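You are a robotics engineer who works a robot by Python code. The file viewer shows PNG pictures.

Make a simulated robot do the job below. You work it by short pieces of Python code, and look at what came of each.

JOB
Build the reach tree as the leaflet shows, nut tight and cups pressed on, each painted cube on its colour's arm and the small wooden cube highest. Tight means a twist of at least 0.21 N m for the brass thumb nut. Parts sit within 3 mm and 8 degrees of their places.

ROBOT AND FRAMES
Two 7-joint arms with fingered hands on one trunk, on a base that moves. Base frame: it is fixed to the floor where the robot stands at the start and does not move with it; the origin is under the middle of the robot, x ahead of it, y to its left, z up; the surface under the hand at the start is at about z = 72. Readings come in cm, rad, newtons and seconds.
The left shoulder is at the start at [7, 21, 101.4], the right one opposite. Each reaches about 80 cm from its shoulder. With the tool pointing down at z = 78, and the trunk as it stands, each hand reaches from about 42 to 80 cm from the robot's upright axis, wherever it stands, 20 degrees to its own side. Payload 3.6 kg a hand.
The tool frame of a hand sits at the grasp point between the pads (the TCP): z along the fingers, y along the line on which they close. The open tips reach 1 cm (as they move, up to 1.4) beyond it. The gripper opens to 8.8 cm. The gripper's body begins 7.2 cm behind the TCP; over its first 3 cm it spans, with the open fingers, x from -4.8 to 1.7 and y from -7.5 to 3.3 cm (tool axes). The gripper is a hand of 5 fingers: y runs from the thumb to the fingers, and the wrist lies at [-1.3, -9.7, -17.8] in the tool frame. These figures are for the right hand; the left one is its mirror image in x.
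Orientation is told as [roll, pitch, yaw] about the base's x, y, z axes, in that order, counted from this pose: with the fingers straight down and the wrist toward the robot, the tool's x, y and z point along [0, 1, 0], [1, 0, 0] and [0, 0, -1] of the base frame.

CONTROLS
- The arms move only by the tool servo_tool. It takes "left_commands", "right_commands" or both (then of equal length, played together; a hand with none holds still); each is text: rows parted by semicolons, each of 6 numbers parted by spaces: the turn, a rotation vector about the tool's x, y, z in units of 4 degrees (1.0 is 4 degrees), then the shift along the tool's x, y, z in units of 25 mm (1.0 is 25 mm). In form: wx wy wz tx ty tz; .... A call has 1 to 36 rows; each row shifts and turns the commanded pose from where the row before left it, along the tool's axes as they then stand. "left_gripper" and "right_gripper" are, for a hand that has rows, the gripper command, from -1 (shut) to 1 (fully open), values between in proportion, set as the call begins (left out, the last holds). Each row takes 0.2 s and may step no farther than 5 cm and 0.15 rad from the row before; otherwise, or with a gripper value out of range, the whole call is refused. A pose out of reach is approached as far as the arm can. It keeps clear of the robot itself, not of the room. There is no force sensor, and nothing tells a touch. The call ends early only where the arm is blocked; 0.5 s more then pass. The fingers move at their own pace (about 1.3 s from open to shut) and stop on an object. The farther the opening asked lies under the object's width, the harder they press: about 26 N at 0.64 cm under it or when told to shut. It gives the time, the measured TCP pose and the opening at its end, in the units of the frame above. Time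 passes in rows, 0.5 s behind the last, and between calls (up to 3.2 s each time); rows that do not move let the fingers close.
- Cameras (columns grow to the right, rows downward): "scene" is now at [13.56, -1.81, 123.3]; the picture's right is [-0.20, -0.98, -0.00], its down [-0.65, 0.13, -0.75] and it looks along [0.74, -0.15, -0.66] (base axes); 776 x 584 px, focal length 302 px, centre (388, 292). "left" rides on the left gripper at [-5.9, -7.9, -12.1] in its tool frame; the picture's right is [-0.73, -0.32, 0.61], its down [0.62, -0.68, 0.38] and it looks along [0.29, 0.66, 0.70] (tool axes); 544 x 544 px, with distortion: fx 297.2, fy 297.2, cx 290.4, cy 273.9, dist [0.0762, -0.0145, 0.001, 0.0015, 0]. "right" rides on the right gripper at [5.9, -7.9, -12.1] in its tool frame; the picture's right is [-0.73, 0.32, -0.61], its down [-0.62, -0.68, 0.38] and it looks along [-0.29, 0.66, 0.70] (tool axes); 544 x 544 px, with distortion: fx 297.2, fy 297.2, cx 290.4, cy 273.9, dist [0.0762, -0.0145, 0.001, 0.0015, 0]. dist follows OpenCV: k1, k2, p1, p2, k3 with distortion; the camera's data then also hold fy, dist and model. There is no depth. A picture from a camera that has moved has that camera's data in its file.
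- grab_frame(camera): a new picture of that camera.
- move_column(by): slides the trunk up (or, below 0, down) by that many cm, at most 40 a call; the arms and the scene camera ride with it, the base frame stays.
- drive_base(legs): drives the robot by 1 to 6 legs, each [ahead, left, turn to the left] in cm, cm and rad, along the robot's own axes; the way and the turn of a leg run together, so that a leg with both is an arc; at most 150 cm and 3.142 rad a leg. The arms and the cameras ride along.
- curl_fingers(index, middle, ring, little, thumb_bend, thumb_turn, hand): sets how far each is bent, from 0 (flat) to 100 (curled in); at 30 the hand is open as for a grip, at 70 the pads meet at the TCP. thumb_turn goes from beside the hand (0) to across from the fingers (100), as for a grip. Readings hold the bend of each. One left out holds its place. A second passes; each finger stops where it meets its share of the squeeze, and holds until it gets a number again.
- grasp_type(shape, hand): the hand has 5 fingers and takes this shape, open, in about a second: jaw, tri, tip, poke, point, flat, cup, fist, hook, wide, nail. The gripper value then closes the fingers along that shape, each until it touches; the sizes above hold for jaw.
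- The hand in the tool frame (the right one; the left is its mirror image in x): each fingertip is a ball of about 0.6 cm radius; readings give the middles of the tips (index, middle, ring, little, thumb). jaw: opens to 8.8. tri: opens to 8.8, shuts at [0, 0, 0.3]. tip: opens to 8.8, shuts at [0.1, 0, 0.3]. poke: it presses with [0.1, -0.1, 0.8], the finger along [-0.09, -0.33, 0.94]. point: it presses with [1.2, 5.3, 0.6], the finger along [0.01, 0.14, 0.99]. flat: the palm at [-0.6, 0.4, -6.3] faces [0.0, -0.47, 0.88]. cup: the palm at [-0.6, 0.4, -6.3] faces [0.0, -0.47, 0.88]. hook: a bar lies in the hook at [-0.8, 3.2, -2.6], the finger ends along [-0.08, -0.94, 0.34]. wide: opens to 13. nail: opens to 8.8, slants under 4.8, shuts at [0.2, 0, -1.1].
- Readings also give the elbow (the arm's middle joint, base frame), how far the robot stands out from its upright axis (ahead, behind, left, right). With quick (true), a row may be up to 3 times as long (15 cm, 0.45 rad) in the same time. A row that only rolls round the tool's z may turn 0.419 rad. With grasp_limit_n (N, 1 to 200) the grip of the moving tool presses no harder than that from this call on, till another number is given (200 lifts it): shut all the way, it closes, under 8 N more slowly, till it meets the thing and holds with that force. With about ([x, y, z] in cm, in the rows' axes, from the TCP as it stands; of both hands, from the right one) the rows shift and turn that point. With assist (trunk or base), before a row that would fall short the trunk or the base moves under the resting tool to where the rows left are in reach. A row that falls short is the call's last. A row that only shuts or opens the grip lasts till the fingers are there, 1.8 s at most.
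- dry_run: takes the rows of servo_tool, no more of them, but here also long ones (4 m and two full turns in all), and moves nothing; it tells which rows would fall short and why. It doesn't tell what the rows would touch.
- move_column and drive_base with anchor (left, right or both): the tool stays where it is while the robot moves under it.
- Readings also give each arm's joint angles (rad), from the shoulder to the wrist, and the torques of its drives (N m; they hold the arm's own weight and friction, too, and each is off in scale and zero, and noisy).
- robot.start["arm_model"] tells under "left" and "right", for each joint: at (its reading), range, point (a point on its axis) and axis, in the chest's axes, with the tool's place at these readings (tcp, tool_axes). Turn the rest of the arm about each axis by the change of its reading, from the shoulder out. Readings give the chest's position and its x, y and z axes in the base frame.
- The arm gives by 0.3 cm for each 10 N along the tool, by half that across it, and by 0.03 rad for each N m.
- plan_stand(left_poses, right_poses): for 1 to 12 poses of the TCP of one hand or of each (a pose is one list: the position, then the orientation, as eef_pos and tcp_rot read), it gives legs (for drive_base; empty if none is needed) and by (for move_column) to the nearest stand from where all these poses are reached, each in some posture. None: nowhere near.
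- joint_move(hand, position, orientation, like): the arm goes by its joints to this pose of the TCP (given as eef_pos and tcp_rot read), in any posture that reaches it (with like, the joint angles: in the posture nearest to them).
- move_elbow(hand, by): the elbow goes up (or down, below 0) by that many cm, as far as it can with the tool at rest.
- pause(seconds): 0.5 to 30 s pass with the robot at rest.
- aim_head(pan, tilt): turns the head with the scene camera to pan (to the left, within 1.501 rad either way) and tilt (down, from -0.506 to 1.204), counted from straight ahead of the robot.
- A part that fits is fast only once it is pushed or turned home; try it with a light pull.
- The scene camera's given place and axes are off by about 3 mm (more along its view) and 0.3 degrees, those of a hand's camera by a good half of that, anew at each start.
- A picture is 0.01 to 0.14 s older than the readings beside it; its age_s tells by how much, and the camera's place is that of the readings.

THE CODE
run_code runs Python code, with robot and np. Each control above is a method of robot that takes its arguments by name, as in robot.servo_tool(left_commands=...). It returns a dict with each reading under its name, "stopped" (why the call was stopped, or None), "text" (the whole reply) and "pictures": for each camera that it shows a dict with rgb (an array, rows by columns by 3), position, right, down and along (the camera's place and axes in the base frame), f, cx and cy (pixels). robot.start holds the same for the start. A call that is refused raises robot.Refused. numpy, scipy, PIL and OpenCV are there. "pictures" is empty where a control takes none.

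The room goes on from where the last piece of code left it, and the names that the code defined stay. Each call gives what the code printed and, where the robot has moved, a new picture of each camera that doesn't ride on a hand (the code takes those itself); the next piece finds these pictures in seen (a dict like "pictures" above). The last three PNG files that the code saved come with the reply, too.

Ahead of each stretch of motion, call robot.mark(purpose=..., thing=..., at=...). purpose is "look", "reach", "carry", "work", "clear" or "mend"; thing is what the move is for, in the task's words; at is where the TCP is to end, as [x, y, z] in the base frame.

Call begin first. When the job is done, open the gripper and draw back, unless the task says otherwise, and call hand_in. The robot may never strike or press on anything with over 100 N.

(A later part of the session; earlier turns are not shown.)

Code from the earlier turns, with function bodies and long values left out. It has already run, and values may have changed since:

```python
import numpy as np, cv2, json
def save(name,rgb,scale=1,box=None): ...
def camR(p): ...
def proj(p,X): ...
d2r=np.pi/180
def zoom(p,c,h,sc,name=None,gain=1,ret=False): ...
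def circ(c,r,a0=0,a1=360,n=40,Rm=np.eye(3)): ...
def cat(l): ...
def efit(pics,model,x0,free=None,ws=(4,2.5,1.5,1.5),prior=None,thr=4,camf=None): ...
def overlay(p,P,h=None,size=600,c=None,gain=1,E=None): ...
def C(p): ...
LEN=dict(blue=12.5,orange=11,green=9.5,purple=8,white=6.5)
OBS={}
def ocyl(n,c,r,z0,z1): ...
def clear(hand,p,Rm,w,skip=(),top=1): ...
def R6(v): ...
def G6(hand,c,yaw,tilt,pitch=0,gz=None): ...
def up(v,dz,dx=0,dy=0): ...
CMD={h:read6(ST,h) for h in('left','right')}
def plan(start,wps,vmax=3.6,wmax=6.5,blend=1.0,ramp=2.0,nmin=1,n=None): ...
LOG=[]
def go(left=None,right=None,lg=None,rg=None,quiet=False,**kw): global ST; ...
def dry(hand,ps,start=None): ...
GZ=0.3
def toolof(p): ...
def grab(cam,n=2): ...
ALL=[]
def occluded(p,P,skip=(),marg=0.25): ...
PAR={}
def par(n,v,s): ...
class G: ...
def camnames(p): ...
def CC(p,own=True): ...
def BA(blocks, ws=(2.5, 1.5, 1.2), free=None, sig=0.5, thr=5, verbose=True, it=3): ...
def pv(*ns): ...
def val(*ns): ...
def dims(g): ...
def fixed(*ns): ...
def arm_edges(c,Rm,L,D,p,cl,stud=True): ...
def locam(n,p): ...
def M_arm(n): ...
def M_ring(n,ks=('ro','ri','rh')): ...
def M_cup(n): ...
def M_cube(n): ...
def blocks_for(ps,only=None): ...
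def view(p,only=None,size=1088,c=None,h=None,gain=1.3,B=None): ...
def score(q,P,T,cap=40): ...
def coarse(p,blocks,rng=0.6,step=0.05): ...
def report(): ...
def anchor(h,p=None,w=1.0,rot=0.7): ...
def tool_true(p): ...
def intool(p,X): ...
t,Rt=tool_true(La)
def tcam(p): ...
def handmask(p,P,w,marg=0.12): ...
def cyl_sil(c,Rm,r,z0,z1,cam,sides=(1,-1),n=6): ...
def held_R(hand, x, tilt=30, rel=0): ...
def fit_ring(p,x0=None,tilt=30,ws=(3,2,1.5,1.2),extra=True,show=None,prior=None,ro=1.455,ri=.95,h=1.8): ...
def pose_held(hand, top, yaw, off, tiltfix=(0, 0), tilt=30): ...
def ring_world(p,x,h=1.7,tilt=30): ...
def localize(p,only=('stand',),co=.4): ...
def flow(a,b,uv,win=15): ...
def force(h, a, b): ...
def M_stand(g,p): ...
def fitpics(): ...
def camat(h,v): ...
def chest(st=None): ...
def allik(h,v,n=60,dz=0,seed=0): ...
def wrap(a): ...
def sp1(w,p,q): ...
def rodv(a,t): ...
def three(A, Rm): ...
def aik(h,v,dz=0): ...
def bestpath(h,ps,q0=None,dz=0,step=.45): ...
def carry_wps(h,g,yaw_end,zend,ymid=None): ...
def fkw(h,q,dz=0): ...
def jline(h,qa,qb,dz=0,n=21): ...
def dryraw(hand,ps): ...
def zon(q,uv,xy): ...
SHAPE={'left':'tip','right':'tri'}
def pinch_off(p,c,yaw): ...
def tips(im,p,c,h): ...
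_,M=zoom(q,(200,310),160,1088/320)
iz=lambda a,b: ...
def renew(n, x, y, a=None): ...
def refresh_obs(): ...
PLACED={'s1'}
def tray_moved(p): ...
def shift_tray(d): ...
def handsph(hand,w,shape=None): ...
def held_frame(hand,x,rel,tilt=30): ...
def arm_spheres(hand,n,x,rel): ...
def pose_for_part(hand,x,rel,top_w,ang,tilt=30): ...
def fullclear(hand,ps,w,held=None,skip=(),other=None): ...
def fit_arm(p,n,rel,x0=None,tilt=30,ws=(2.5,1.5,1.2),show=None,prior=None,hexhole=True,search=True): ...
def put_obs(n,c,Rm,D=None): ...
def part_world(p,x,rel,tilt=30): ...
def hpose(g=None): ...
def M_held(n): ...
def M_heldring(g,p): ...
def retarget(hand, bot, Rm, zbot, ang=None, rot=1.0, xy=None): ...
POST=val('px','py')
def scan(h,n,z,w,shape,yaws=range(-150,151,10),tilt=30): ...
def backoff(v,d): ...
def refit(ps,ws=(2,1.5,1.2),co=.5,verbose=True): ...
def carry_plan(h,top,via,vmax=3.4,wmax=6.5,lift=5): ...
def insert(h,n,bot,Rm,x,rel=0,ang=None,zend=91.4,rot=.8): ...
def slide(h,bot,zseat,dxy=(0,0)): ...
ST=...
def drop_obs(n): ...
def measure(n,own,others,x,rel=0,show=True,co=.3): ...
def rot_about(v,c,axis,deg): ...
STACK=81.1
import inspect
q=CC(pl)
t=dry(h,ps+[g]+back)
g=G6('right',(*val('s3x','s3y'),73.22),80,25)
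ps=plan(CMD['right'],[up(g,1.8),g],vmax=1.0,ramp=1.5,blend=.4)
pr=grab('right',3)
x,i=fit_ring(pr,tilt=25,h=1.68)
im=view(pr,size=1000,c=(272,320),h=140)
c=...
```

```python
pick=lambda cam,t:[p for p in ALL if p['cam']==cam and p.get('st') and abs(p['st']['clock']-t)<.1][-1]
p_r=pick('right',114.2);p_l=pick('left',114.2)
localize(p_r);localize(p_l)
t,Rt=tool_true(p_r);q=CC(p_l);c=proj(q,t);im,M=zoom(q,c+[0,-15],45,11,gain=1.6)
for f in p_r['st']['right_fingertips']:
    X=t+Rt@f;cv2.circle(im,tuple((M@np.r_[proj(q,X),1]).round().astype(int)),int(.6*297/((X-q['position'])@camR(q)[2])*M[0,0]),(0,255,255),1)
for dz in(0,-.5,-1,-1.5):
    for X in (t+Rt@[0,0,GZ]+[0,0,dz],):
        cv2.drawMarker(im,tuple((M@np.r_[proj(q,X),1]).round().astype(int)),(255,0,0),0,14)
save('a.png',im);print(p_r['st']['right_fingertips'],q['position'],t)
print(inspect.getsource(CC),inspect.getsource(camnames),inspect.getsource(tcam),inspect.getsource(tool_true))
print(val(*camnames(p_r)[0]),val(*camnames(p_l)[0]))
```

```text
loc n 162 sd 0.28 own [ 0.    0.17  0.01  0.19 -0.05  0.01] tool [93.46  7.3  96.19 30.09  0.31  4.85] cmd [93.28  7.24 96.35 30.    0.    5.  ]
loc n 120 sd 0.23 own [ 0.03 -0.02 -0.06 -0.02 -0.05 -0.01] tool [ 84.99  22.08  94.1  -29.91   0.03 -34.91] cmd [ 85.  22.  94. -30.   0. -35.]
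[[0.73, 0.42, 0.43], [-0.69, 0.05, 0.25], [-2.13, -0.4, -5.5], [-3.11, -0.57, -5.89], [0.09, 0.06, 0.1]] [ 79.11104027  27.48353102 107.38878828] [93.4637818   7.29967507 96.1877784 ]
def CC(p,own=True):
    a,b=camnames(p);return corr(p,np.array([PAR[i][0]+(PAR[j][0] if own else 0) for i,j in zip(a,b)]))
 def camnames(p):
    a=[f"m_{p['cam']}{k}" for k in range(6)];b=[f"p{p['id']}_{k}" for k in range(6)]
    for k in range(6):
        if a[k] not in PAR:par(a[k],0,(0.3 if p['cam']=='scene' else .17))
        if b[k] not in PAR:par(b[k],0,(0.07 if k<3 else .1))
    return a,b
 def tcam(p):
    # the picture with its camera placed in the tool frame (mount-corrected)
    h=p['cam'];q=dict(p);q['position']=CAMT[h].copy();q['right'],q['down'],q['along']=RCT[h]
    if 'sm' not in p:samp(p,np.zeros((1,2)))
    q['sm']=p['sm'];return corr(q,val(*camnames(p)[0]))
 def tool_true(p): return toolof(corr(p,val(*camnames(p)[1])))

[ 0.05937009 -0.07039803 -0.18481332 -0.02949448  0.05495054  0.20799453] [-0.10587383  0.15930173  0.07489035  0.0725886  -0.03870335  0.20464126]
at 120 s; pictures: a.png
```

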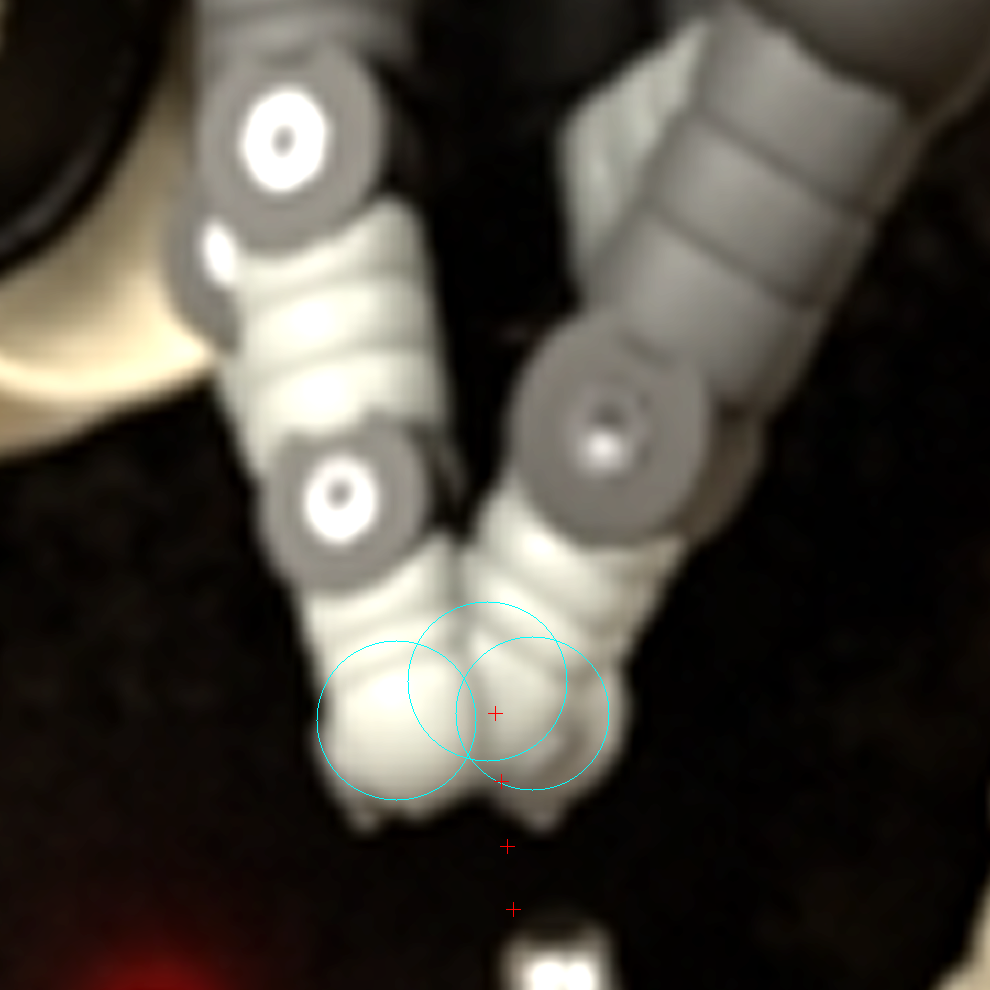

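```python
for k in(2,3,4,23,24,41):
    c,r=LOG[k];h='left' if k<40 else 'right';print(k,r[h+'_opening'],r[h+'_shape'],r[h+'_bend'],np.array(r[h+'_fingertips'])[[0,1,4]].tolist())
ims=[]
for cam,t in(('left',13.0),('left',14.3),('left',17.8),('left',65.3),('left',70.1),('right',107.6)):
    try:
        p=pick(cam,t);x,i=fit_ring(p,h=1.68);print(cam,t,x.round(2),i['sd'],i['n'])
        im=zoom(p,(272,320),70,3.5,gain=1.3)[0];ims.append(im)
    except Exception as e:print(t,e)
while len(ims)<6:ims.append(ims[0]*0)
save('a.png',np.vstack([np.hstack(ims[:3]),np.hstack(ims[3:])]))
```

```text
2 2.65 tip [59.0, 97.0, 98.0, 99.0, 59.0, 100.0] [[-0.12, 1.8, 0.31], [0.73, -0.37, -4.46], [-0.1, -1.79, 0.26]]
3 2.64 tip [59.0, 100.0, 100.0, 100.0, 59.0, 100.0] [[-0.12, 1.8, 0.31], [0.73, -0.18, -5.0], [-0.1, -1.79, 0.26]]
4 2.62 tip [59.0, 100.0, 100.0, 100.0, 59.0, 100.0] [[-0.12, 1.8, 0.31], [0.73, -0.18, -5.0], [-0.12, -1.81, 0.21]]
23 2.56 tip [59.0, 98.0, 99.0, 100.0, 59.0, 100.0] [[0.02, 1.71, 0.32], [0.68, -0.32, -4.52], [0.05, -1.75, 0.26]]
24 2.49 tip [59.0, 100.0, 100.0, 100.0, 59.0, 100.0] [[0.02, 1.71, 0.32], [0.67, -0.19, -4.92], [0.05, -1.75, 0.26]]
41 2.51 tri [61.0, 59.0, 96.0, 97.0, 58.0, 100.0] [[0.65, 1.61, 0.29], [-0.67, 1.84, 0.28], [-0.03, -1.85, 0.21]]
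13.0 list index out of range
left 14.3 [ 0.1  -0.05  0.45 -1.01 -1.39] 0.3 96
left 17.8 [ 0.09 -0.09  0.5  -0.89 -1.18] 0.23 91
left 65.3 [ 0.03  0.13  0.66 -0.35 -0.81] 0.24 92
left 70.1 [-0.03  0.17  0.71 -1.33 -1.29] 0.36 90
right 107.6 [-0.04 -0.15  0.48  0.54 -1.4 ] 0.21 81
at 120 s; pictures: a.png
```

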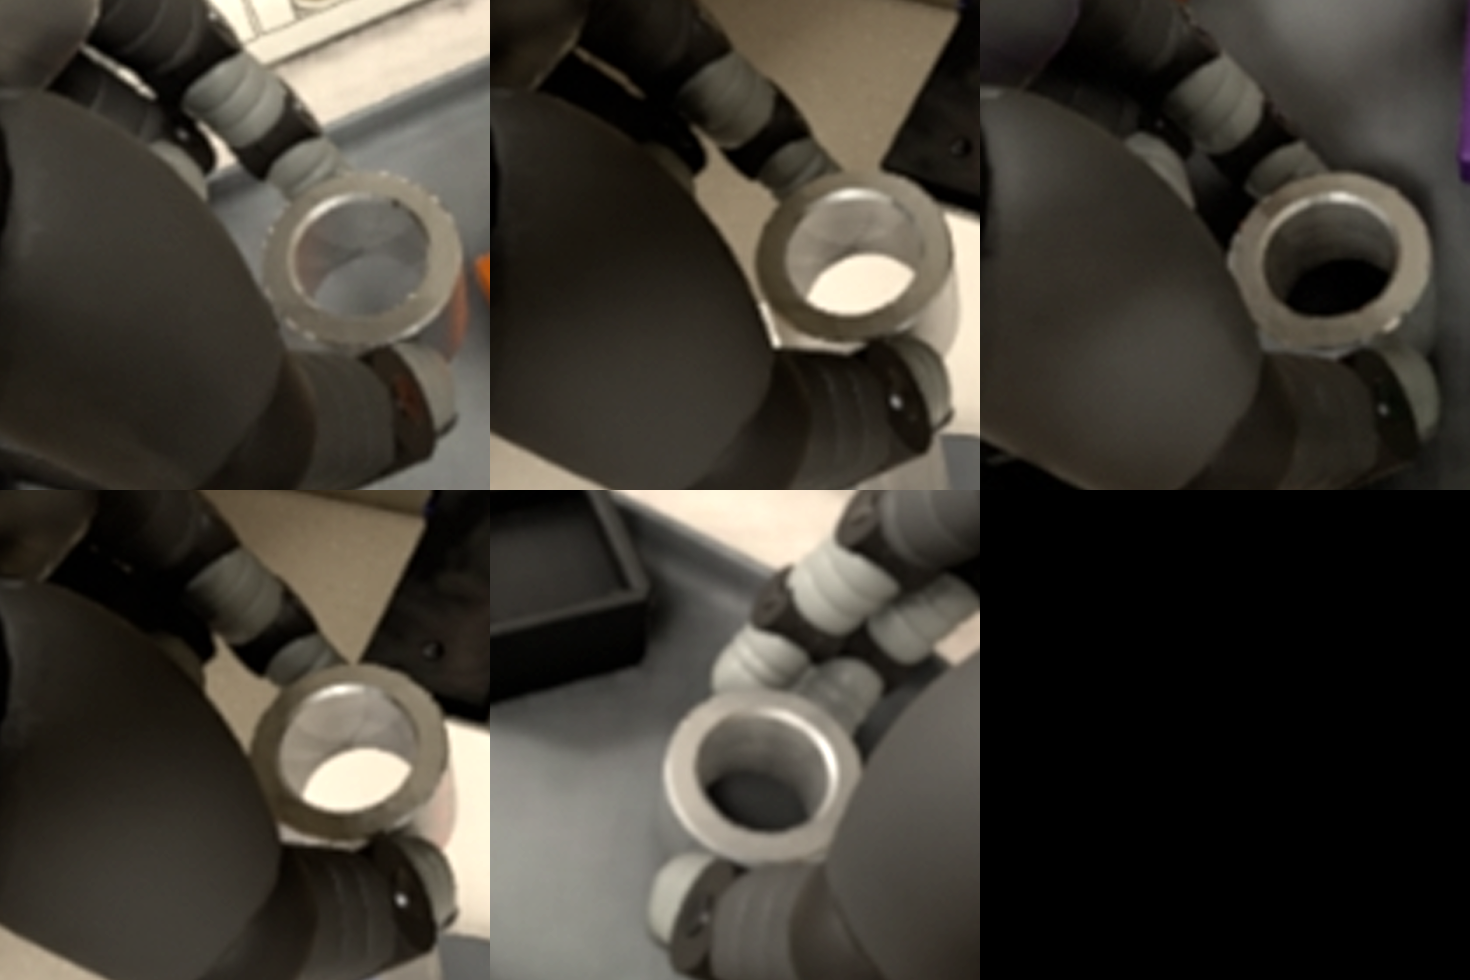

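```python
_handsph0=handsph
def handsph(hand,w,shape=None):
    o,lab=_handsph0(hand,w,shape);shape=shape or SHAPE[hand];y=w/2+.6;sg=1 if hand=='right' else -1
    ex=[(sg*x,y-.06,1.05,.17) for x in((.7,-.7) if shape=='tri' else(0,))]+[(0,-y-.03,1.0,.17)]
    return np.r_[o,ex],lab+['nail']*len(ex)
anchor('right',pr)
SHAPE['right']='tip'
for yaw,tilt in((80,25),(80,28),(85,28),(85,30)):
    g=G6('right',(*val('s3x','s3y'),73.36),yaw,tilt);print(yaw,tilt,clear('right',g[:3],R6(g),3.7,top=5))
g=G6('right',(*val('s3x','s3y'),73.36),82,27);pre=up(g,3.2)
print(clear('right',pre[:3],R6(pre),8.8,top=4))
robot.mark(purpose='mend',thing='spacer: change to the fingertip pinch',at=list(g[:3]))
go(right=plan(CMD['right'],[up(CMD['right'],1.5),pre],vmax=1.6,ramp=1.2,blend=.4),quiet=True)
ST=robot.grasp_type(shape='tip',hand='right')
go(right=[CMD['right']],rg=3.8)
pr=grab('right',3);pr['zlo']=STACK+.4
refit([pr]);print(val('s3x','s3y'),ST['right_fingertips'])
im=view(pr,size=1000,c=(272,320),h=200);save('a.png',tips(im,pr,(272,320),200))
```

```text
anchor right [ 0.13  0.19  0.22 -0.01 -0.09  0.19]
80 25 [(0.39, 's3', 'thumb'), (0.41, 'table', 'nail'), (0.47, 'purple_hub', 'curled'), (0.71, 'white_hub', 'index'), (1.42, 'k_blue', 'thumb')]
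80 28 [(0.27, 'purple_hub', 'curled'), (0.39, 's3', 'thumb'), (0.43, 'table', 'nail'), (0.74, 'white_hub', 'index'), (1.29, 'k_blue', 'thumb')]
85 28 [(0.37, 'purple_hub', 'curled'), (0.39, 's3', 'thumb'), (0.43, 'table', 'nail'), (0.56, 'white_hub', 'index'), (1.09, 'k_blue', 'thumb')]
85 30 [(0.24, 'purple_hub', 'curled'), (0.39, 's3', 'thumb'), (0.44, 'table', 'nail'), (0.57, 'white_hub', 'index'), (1.01, 'k_blue', 'thumb')]
[(1.42, 'white_hub', 'nail'), (2.41, 'k_orange', 'thumb'), (2.82, 'k_blue', 'thumb'), (2.84, 'white_bar', 'nail')]
TEXT ["right joints allow a turn about the tool's z of: [0.873, -2.618]"]
TEXT ["right joints allow a turn about the tool's z of: [0.873, -2.618]"]
right at [ 52.21 -21.7   76.66  26.81   0.06  82.16] err [ 0.1  -0.13 -0.17 -0.19  0.06  0.16] open 3.72 
   q [0.595, 1.51, -1.292, 2.169, 2.023, -0.902, -0.977] elbow [41.58, -49.09, 107.79]
stopped None t 124.1 chest [28.06, 1.5, 111.2]
BA n 231 sd 0.273
right own [-0.01 -0.09  0.03 -0.05  0.01  0.02] tool [ 52.08 -21.62  76.7   26.95  -0.04  82.  ] cmd [ 52.11 -21.57  76.83  27.     0.    82.  ]
[ 51.98503473 -21.52870949] [[0.05, 2.37, 0.33], [-0.69, -0.36, -3.9], [-2.11, -0.63, -4.63], [-3.04, -0.67, -5.24], [0.04, -2.49, 0.26]]
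at 124 s; pictures: scene, a.png
```

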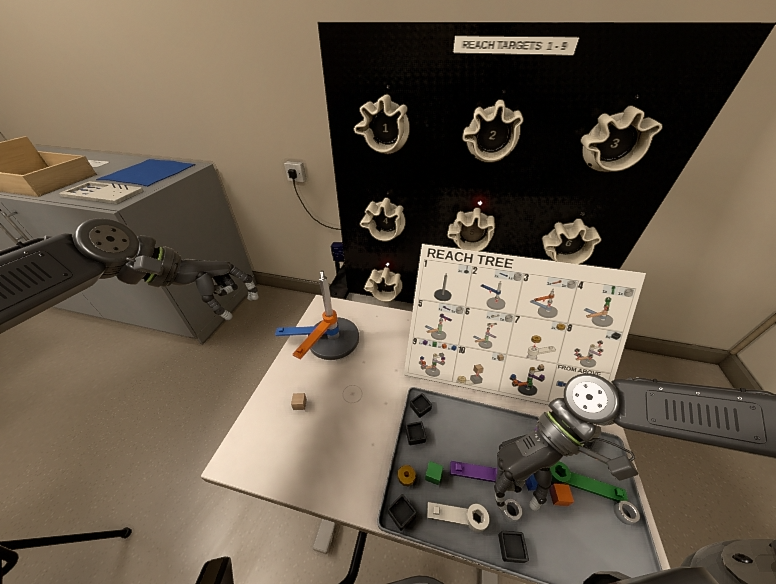

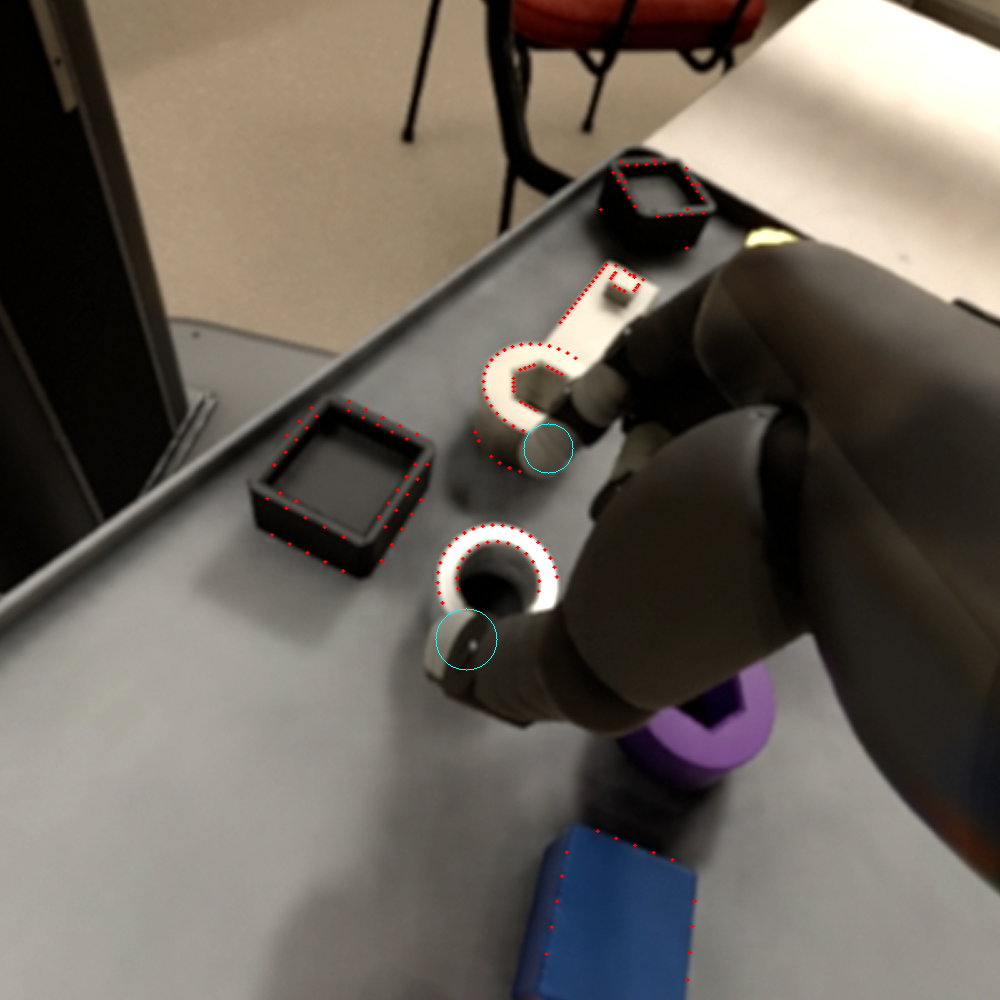

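```python
anchor('right',pr)
g=G6('right',(*val('s3x','s3y'),73.33),82,27)
ps=plan(CMD['right'],[up(g,1.8),g],vmax=1.0,ramp=1.5,blend=.4)
robot.mark(purpose='reach',thing='spacer',at=list(g[:3]))
ref=ST;r=go(right=ps);print('F',force('right',ref,ST))
pr=grab('right',3);pr['zlo']=STACK+.4
localize(pr,only=('white','k_blue','c4','c3','k_wood','k_orange'))
print(pinch_off(pr,np.r_[val('s3x','s3y'),74.1],82))
x,i=fit_ring(pr,tilt=27,h=1.68);print(x.round(2),i,ST['right_fingertips'])
im=view(pr,size=1000,c=(272,320),h=140);save('a.png',tips(im,pr,(272,320),140))
```

```text
anchor right [ 0.   -0.07 -0.14 -0.09 -0.01  0.05]
TEXT ["right joints allow a turn about the tool's z of: [1.222, -2.618]"]
right at [ 52.21 -21.6   73.74  27.22   0.06  82.16] err [ 0.09 -0.05  0.14  0.22  0.06  0.16] open 3.79 
   q [0.555, 1.44, -1.316, 2.091, 1.998, -0.871, -1.016] elbow [42.04, -48.67, 105.94]
stopped None t 125.6 chest [28.06, 1.5, 111.2]
F [ 0.3 -0.1  0.7]
loc n 196 sd 0.33 own [ 0.    0.01  0.09  0.06 -0.04  0.05] tool [ 52.16 -21.44  73.61  27.11  -0.12  82.06] cmd [ 52.12 -21.55  73.6   27.     0.    82.  ]
[-0.11  0.02  0.76]
[ 0.1   0.03  0.32  0.11 -0.28] {'n': 85, 'sd': np.float64(0.22), 'se': array([0.014, 0.003, 0.024, 0.291, 0.158])} [[0.0, 2.53, 0.3], [-0.69, -0.36, -3.9], [-2.1, -0.65, -4.64], [-3.04, -0.67, -5.24], [-0.01, -2.58, 0.29]]
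at 126 s; pictures: scene, a.png
```

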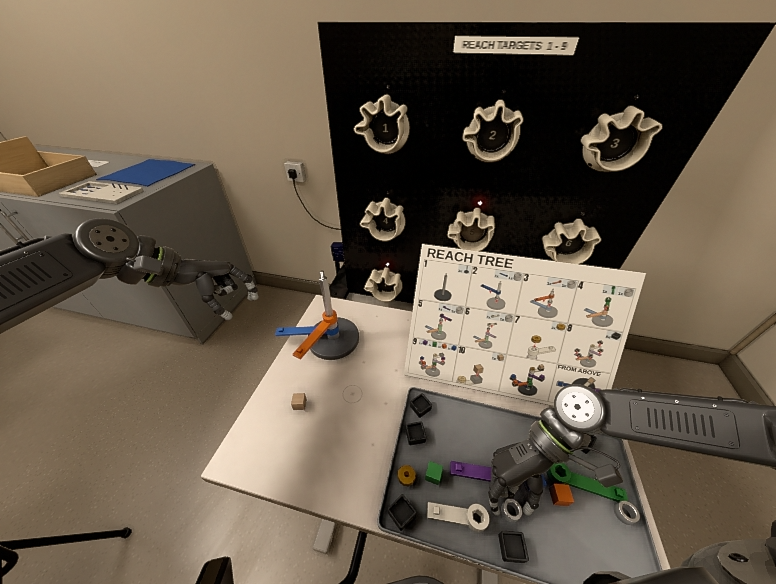

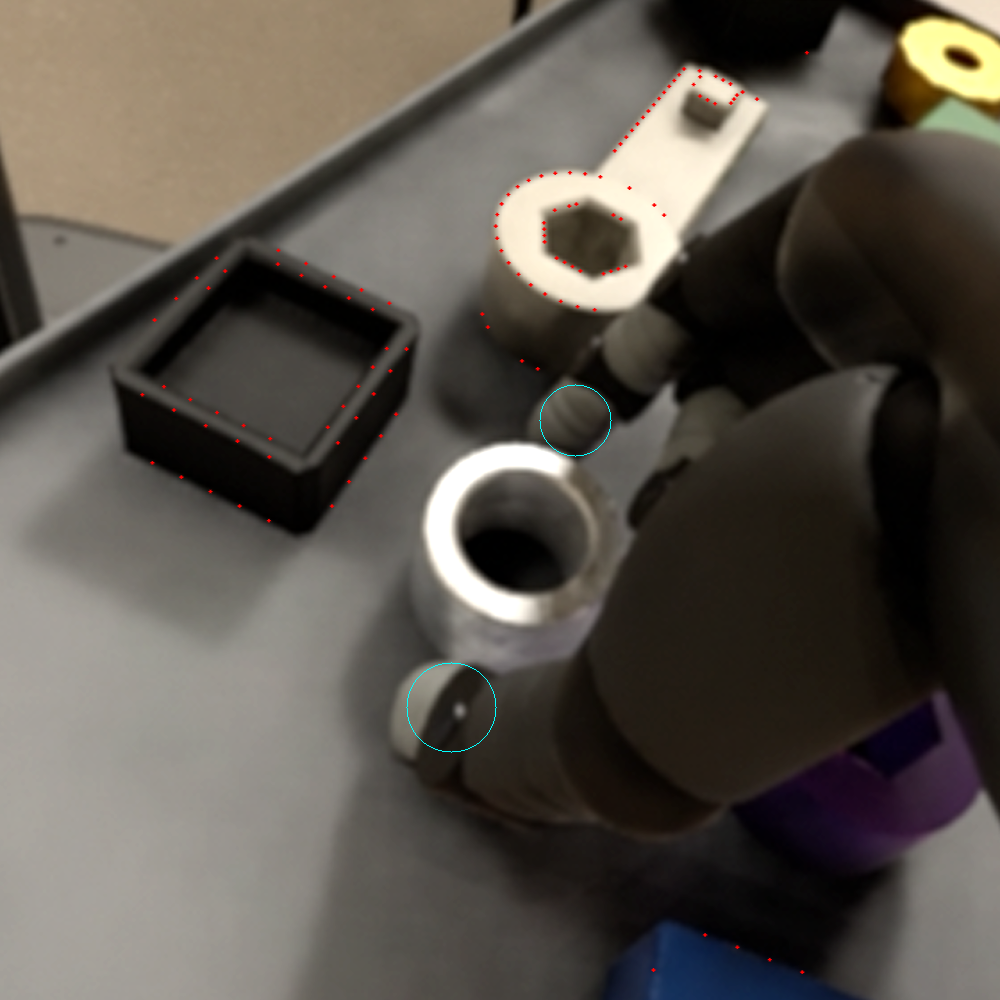

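```python
go(right=[CMD['right']],rg=0,grasp_limit_n=12,quiet=True)
print(ST['right_opening'],ST['right_fingertips'])
p0=grab('right',3);x,i=fit_ring(p0,tilt=27,h=1.68);print(x.round(2),i)
assert 2.4<ST['right_opening']<2.8
OBS.pop('s3');PLACED.add('s3')
top=pose_held('right',np.r_[POST,94.9+1.74],10,[0,0,.72],tilt=27)
robot.mark(purpose='carry',thing='spacer',at=list(up(top,-13.8)[:3]))
ps=carry_plan('right',top,[np.r_[70,-8,91,27,0,45]],lift=6)
print(len(ps),fullclear('right',ps[1:],2.6,held=np.array([[0,0,.3,1.7]])),dry('right',ps+[up(top,-7),up(top,-13.8)]))
print(fullclear('right',plan(top,[up(top,-13.8)],vmax=1),2.6))
save('a.png',tips(zoom(p0,(272,320),90,5,gain=1.3)[0],p0,(272,320),90))
```

```text
TEXT ["right joints allow a turn about the tool's z of: [1.222, -2.618]"]
2.5 [[-0.01, 1.84, 0.26], [-0.71, -0.27, -4.56], [-2.1, -0.68, -5.08], [-3.03, -0.76, -5.59], [0.03, -1.81, 0.2]]
[ 0.11 -0.1   0.4   1.41 -1.54] {'n': 75, 'sd': np.float64(0.29), 'se': array([0.023, 0.005, 0.038, 0.625, 0.339])}
21 [(0.32, 'stub', 'held', 19), (1.79, 'c4', 'held', 0), (1.97, 'purple_hub', 'held', 0), (2.07, 'post', 'held', 19), (2.07, 'table', 'held', 0)] every row is in reach
[(0.22, 'orange_hub', 'nail', 15), (0.25, 'post', 'index', 4), (0.77, 'stub', 'index', 2), (1.53, 'orange_bar', 'nail', 15), (2.22, 't_s2', 'nail', 15)]
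at 127 s; pictures: scene, a.png
```

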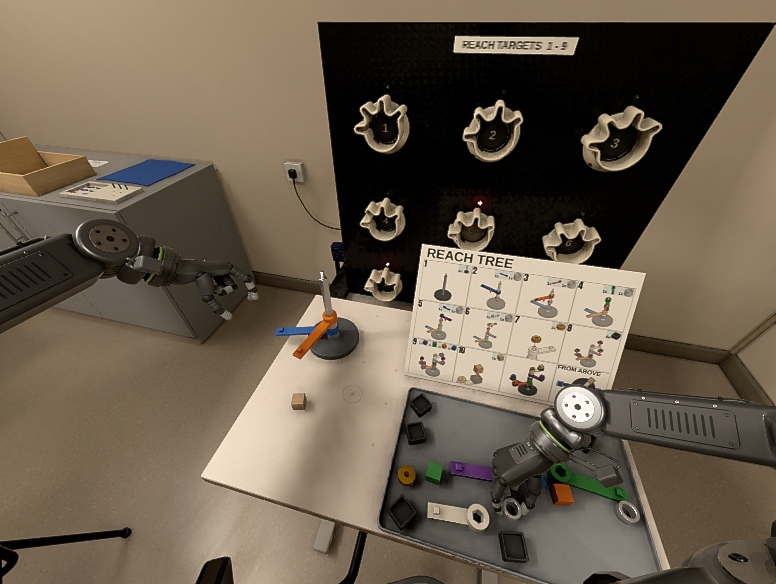

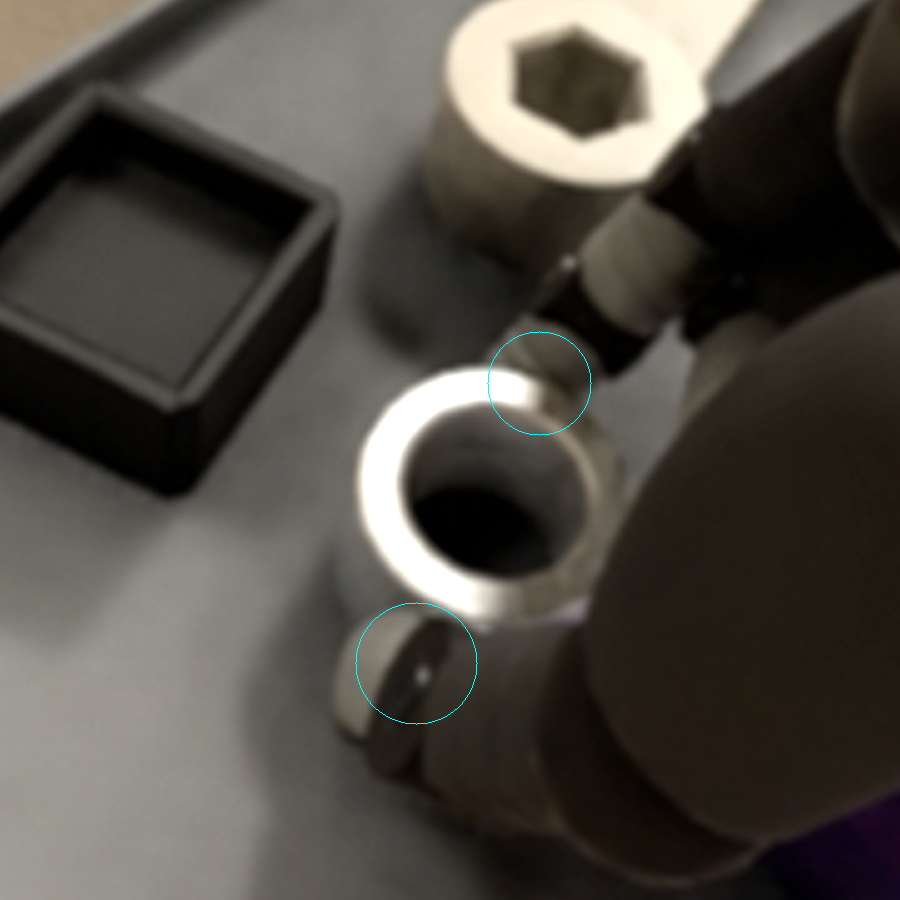

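```python
go(right=ps)
print(ST['right_fingertips'])
assert ST['right_opening']>2.3
pr=grab('right',3);pl=grab('left',3);sc=grab('scene',3)
x,i=fit_ring(pr,x0=[0,-.05,.65,-3,0],h=1.68);print(x.round(2),i)
bot,Rm=measure('ring',pr,[pl,sc],x)
```

```text
TEXT ["right joints allow a turn about the tool's z of: [1.222, -1.222]"]
right at [93.18  7.03 96.15 26.99  0.06 10.08] err [ 0.01 -0.14 -0.04 -0.01  0.06  0.08] open 2.51 
   q [1.372, 0.368, -1.234, 1.311, 1.124, -1.014, 0.976] elbow [65.71, -25.71, 106.4]
stopped None t 133.0 chest [28.16, 1.54, 111.39]
[[-0.01, 1.84, 0.26], [-0.61, -0.18, -4.9], [-2.08, -0.43, -5.49], [-3.14, -0.48, -5.88], [-0.01, -1.89, 0.29]]
[-0.01 -0.14  0.54  4.52 -0.6 ] {'n': 91, 'sd': np.float64(0.24), 'se': array([0.019, 0.005, 0.031, 0.29 , 0.189])}
one cam [ 0.01 -0.2 ] 96.32 | joint top [-0.11 -0.2 ] bot [-0.101 -0.183] zbot 94.72 tilt [ 0.7 -0.4] dir 0.3 vs flats -22.6 se [0.02 0.01 0.02 0.4  0.37 2.6 ] in hand [-0.13 -0.12  0.68  3.66 -0.68  0.  ]
at 133 s; pictures: scene, a.png
```

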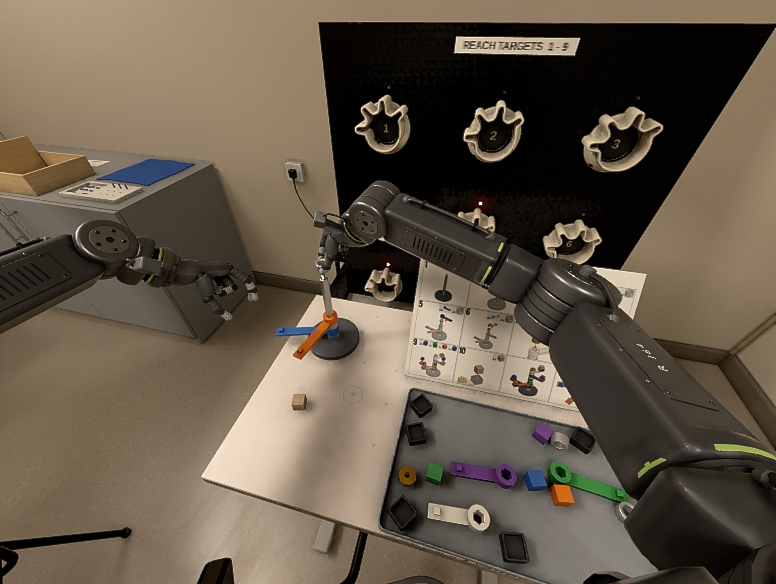

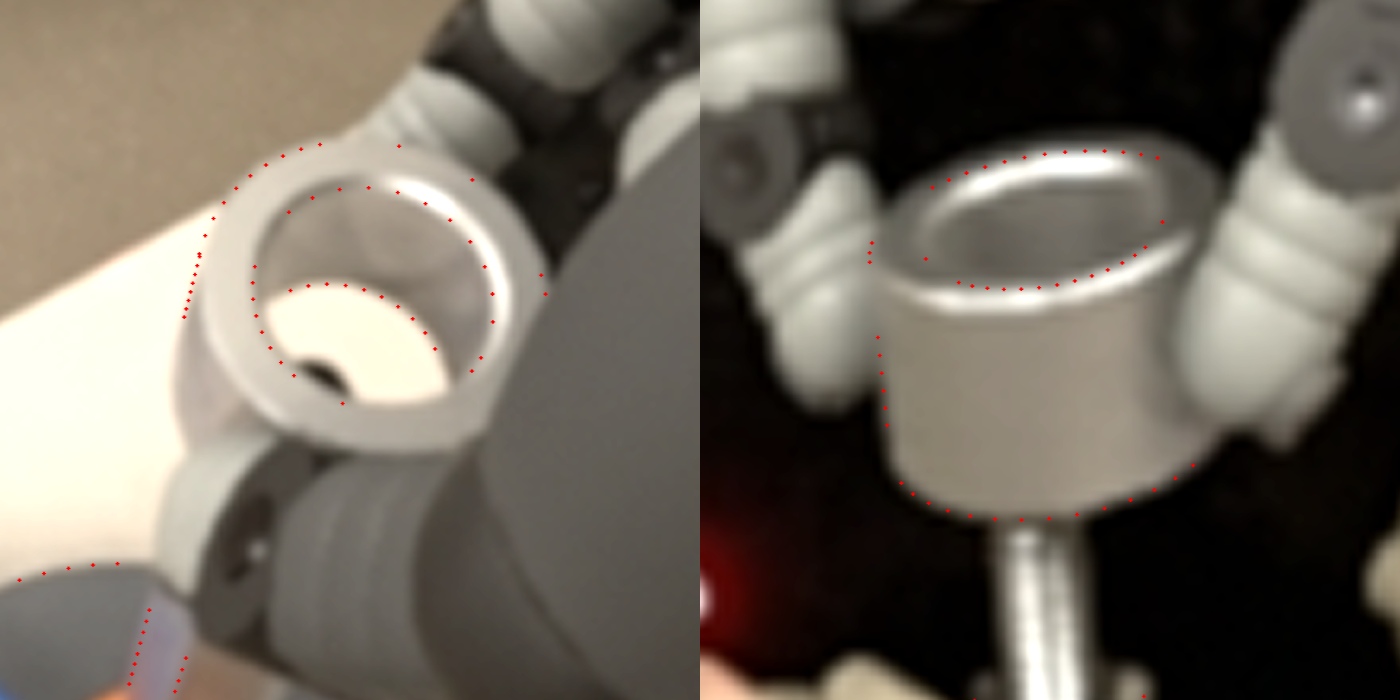

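```python
x=measure.x.copy()
bot,Rm,F,pr,pl=insert('right','ring',bot,Rm,x[:5])
```

```text
TEXT ["right joints allow a turn about the tool's z of: [1.222, -1.222]"]
right at [93.12  7.4  93.04 26.53  0.29 10.08] err [-0.16  0.04  0.17  0.04 -0.12  0.09] open 2.57 
   q [1.33, 0.36, -1.272, 1.292, 1.093, -0.956, 0.979] elbow [65.81, -25.36, 105.43]
stopped None t 135.2 chest [28.26, 1.59, 111.61]
force [-0.5 -0.2  0.7]
one cam [-0.11  0.07] 93.31 | joint top [-0.13  0.02] bot [-0.017 -0.012] zbot 91.6 tilt [-1.1 -3.6] dir 1.5 vs flats -21.4 se [0.02 0.02 0.03 0.72 0.77 2.51] in hand [-0.15 -0.16  0.73  1.88 -3.54  0.  ]
at 135 s; pictures: scene, a.png
```

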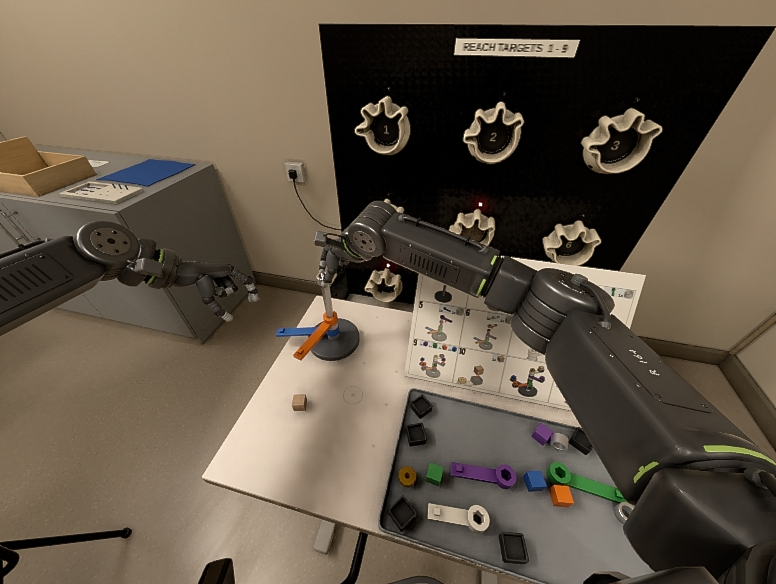

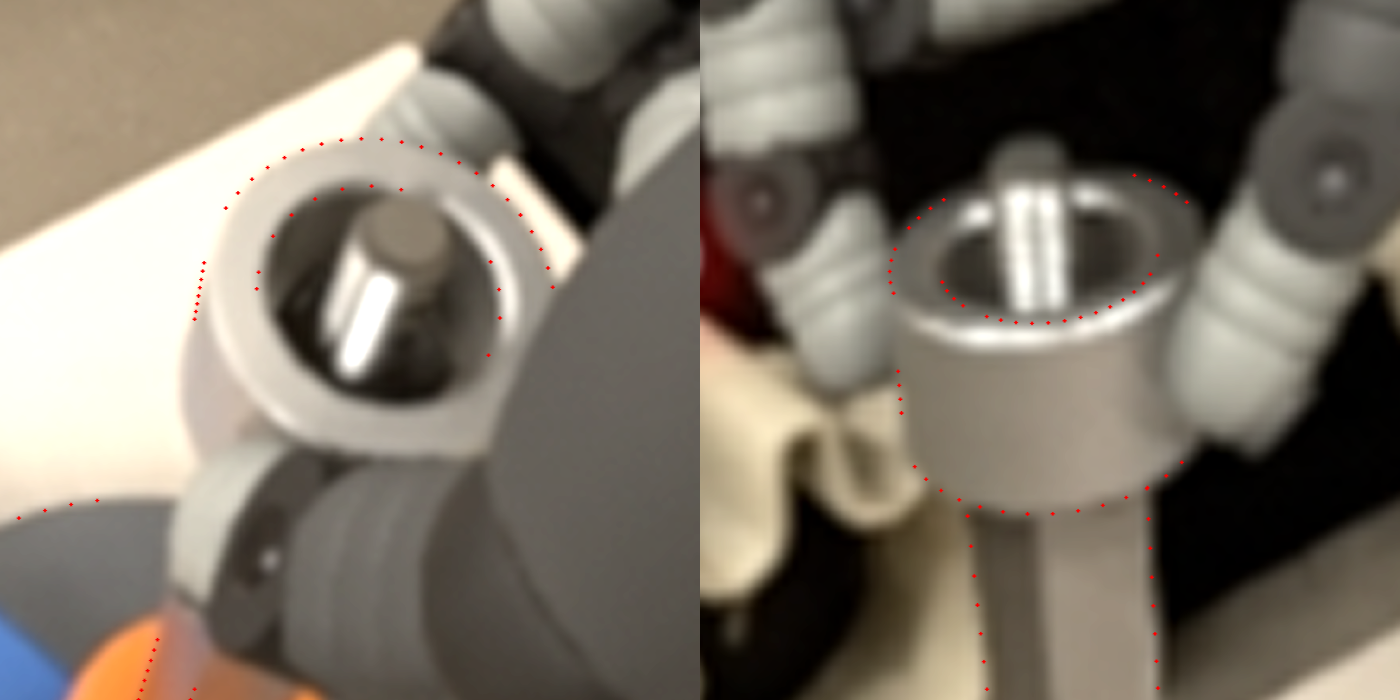

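```python
ref=ST;x=measure.x.copy()
slide('right',bot,81.1+.1,(.06,0))
pr=grab('right',3);pl=grab('left',3)
bot,Rm=measure('ring',pr,[pl],x[:5])
print(ST['right_joint torques'])
save('b.png',np.hstack([pl['rgb'],pr['rgb']]),1.3)
```

```text
TEXT ["right joints allow a turn about the tool's z of: [1.222, -0.349]"]
right at [93.35  7.45 82.5  26.53  0.23 10.08] err [ 0.01  0.09  0.03  0.04 -0.18  0.09] open 2.56 
   q [1.176, 0.319, -1.33, 1.173, 1.012, -0.764, 0.942] elbow [64.83, -23.91, 100.61]
stopped None t 137.6 chest [28.22, 1.51, 111.47]
one cam [ 0. -0.] 83.02 | joint top [0.02 0.03] bot [ 0.046 -0.028] zbot 81.27 tilt [-1.9 -0.7] dir 0.1 vs flats -22.8 se [0.02 0.01 0.03 1.03 1.07 2.51] in hand [-0.11 -0.14  0.73  1.6  -0.63  0.  ]
[13.85, 0.13, 4.67, 1.41, -0.31, 0.13, -0.1]
at 138 s; pictures: scene, a.png, b.png
```

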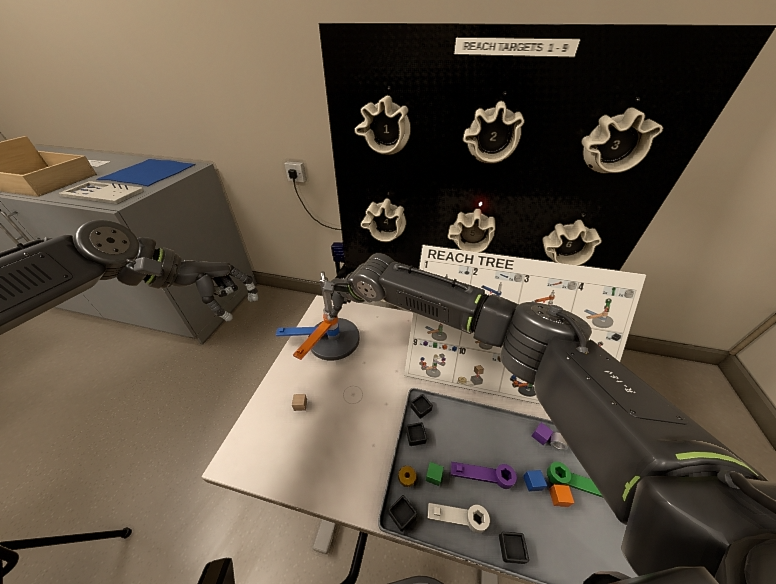

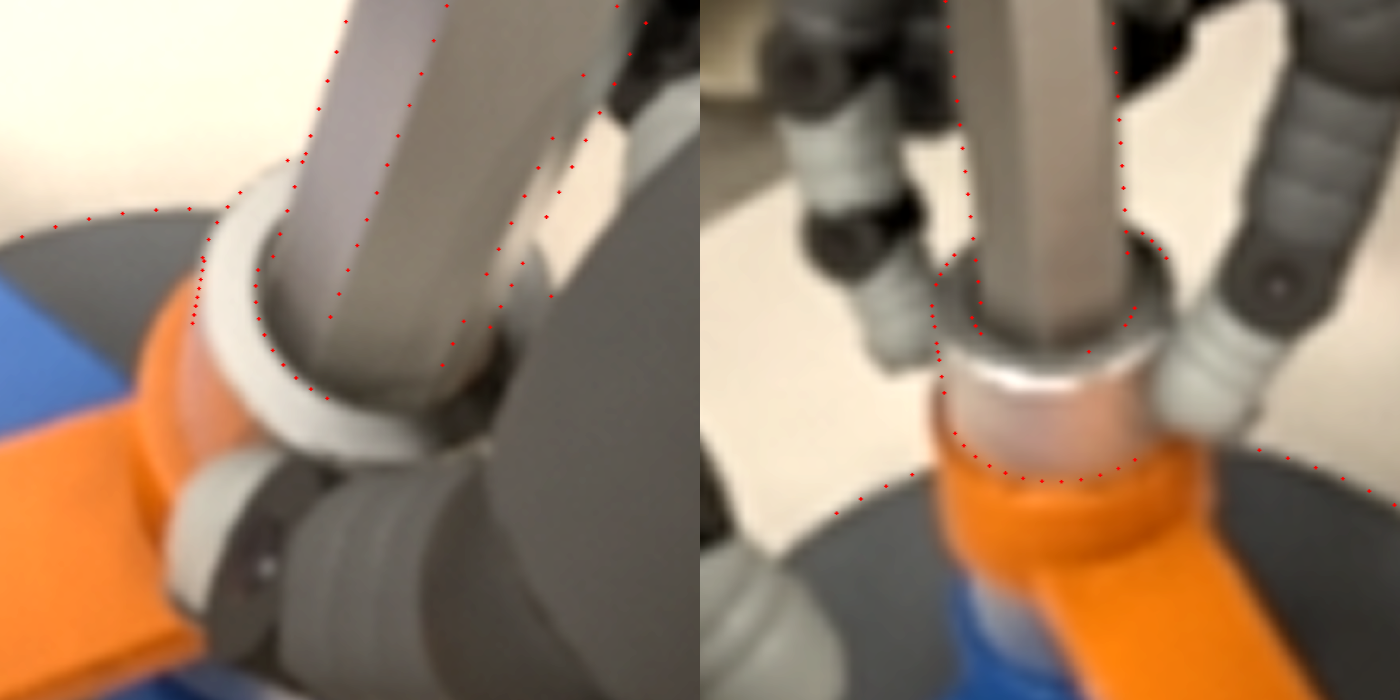

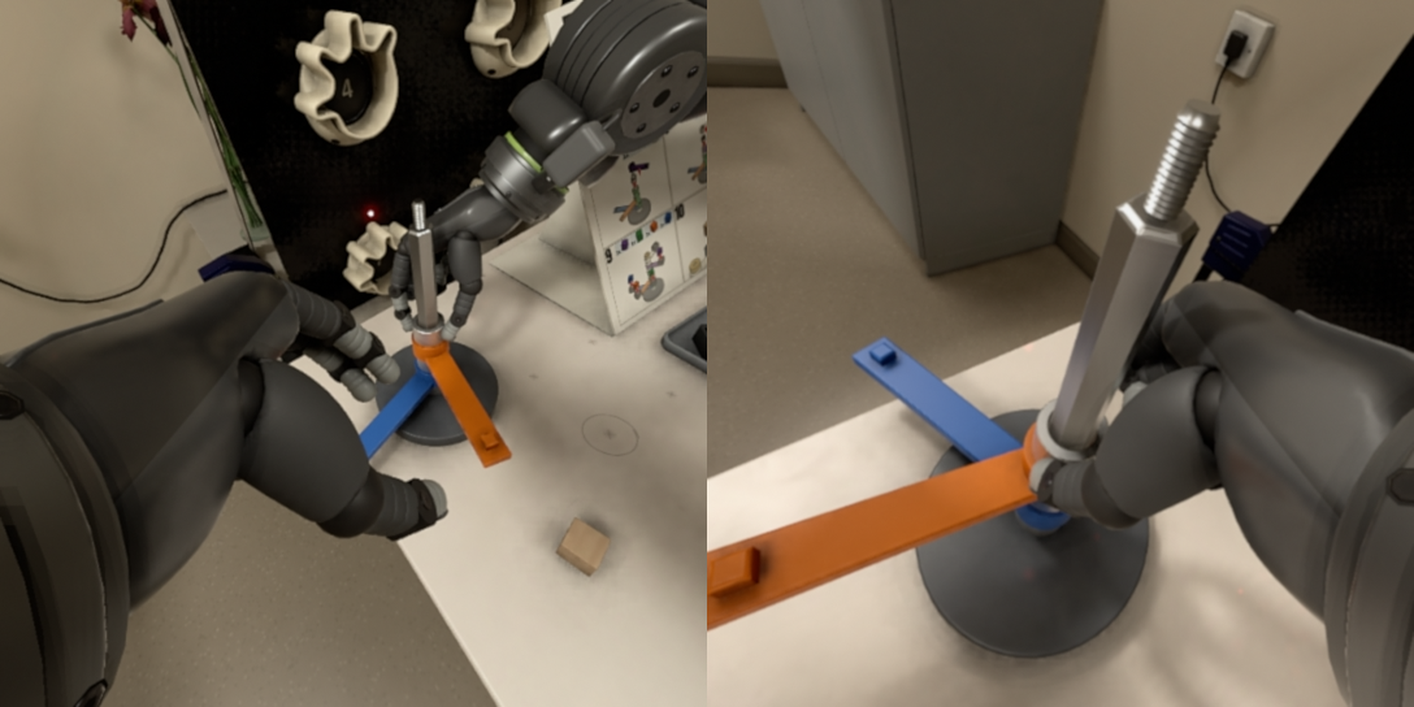

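```python
ocyl('t_s3',POST,1.45,81.1,82.9)
def scan2(h,n,z,w,shape,yaws,tilt=30,thr=0):
    old=SHAPE[h];SHAPE[h]=shape;s='';key=n+'_hub' if n in LEN else n
    for yaw in yaws:
        v=G6(h,(*val(n+'x',n+'y'),z),yaw,tilt);o=aik(h,v)
        if o is None or not (o[2]>.1).any():continue
        c=clear(h,v[:3],R6(v),w,skip=(key,'table'))
        if c[0]>thr:s+=f' {yaw}:{c[0]:.2f}({c[1][:8]}/{c[2][:3]})'
    SHAPE[h]=old;print(h,n,shape,z,tilt,s)
for h in('right','left'):
    for sh,z in(('tip',73.5),('tri',73.6)):
        for tilt in(24,30):scan2(h,'green',z,4.3,sh,range(-150,151,5),tilt)
print(val('greenx','greeny','greena'))
```

```text
right green tip 73.5 24  15:0.12(s5side/cur) 20:0.05(s5side/cur) 25:0.01(s5side/cur)
right green tip 73.5 30 
right green tri 73.6 24  25:0.05(k_purple/ind) 30:0.09(s5side/cur) 35:0.02(green_ba/thu)
right green tri 73.6 30 
left green tip 73.5 24 
left green tip 73.5 30 
left green tri 73.6 24 
left green tri 73.6 30 
[ 56.64599943 -32.25734086 248.55775339]
at 138 s; pictures: none, as the robot has not moved
```

```python
for k in(14,15,16,31,32):
    c,r=LOG[k];h='right' if k<20 else 'left';print(k,r[h+'_opening'],r[h+'_shape'],np.array(r[h+'_fingertips'])[[0,1,4]].tolist())
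# side-lying spacer: fit in the scene picture
sc=grab('scene',6);sc['zlo']=82
def M_side(x,q):
    a=x[2]*d2r;ax=np.array([np.cos(a),np.sin(a),0]);Rm=np.stack([np.cross([0,0,1.],ax),[0,0,1.],ax],1);c=np.array([x[0],x[1],72.3+1.45])
    cam=q['position'];sg=np.sign((cam-c)@ax);cl=Rm.T@(cam-c);az=np.degrees(np.arctan2(cl[1],cl[0]))
    return cat([circ(c+ax*.87*sg,1.45,0,360,40,Rm),circ(c+ax*.87*sg,.95,0,360,24,Rm),circ(c-ax*.87*sg,1.45,az-80,az+80,16,Rm),cyl_sil(c-ax*.9,Rm,1.45,.1,1.7,cam)])
s_old=pick('scene',133.0);q=CC(s_old)
xs,i=efit([q],lambda x,p:M_side(x,q),[61.4,-35.6,-12],ws=(2.5,1.5,1.2));print(xs,i)
save('a.png',overlay(q,M_side(xs,q)[0],size=900,h=35,gain=1.5))
```

```text
14 3.07 tri [[0.65, 2.0, 0.28], [-0.82, 1.98, 0.28], [-0.02, -2.32, 0.23]]
15 2.6 tri [[0.71, 1.86, 0.27], [-0.82, 1.93, 0.26], [-0.13, -2.04, 0.19]]
16 2.55 tri [[0.71, 1.86, 0.27], [-0.82, 1.93, 0.26], [-0.13, -2.04, 0.19]]
31 2.74 tri [[-0.83, 1.91, 0.28], [0.8, 1.92, 0.29], [0.05, -2.02, 0.15]]
32 2.36 tri [[-0.69, 1.75, 0.31], [0.79, 1.81, 0.35], [-0.12, -2.07, 0.21]]
[ 61.25417606 -35.39852766 -14.78706531] {'n': 68, 'sd': np.float64(0.63), 'se': array([0.048, 0.063, 3.345])}
at 138 s; pictures: a.png
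```

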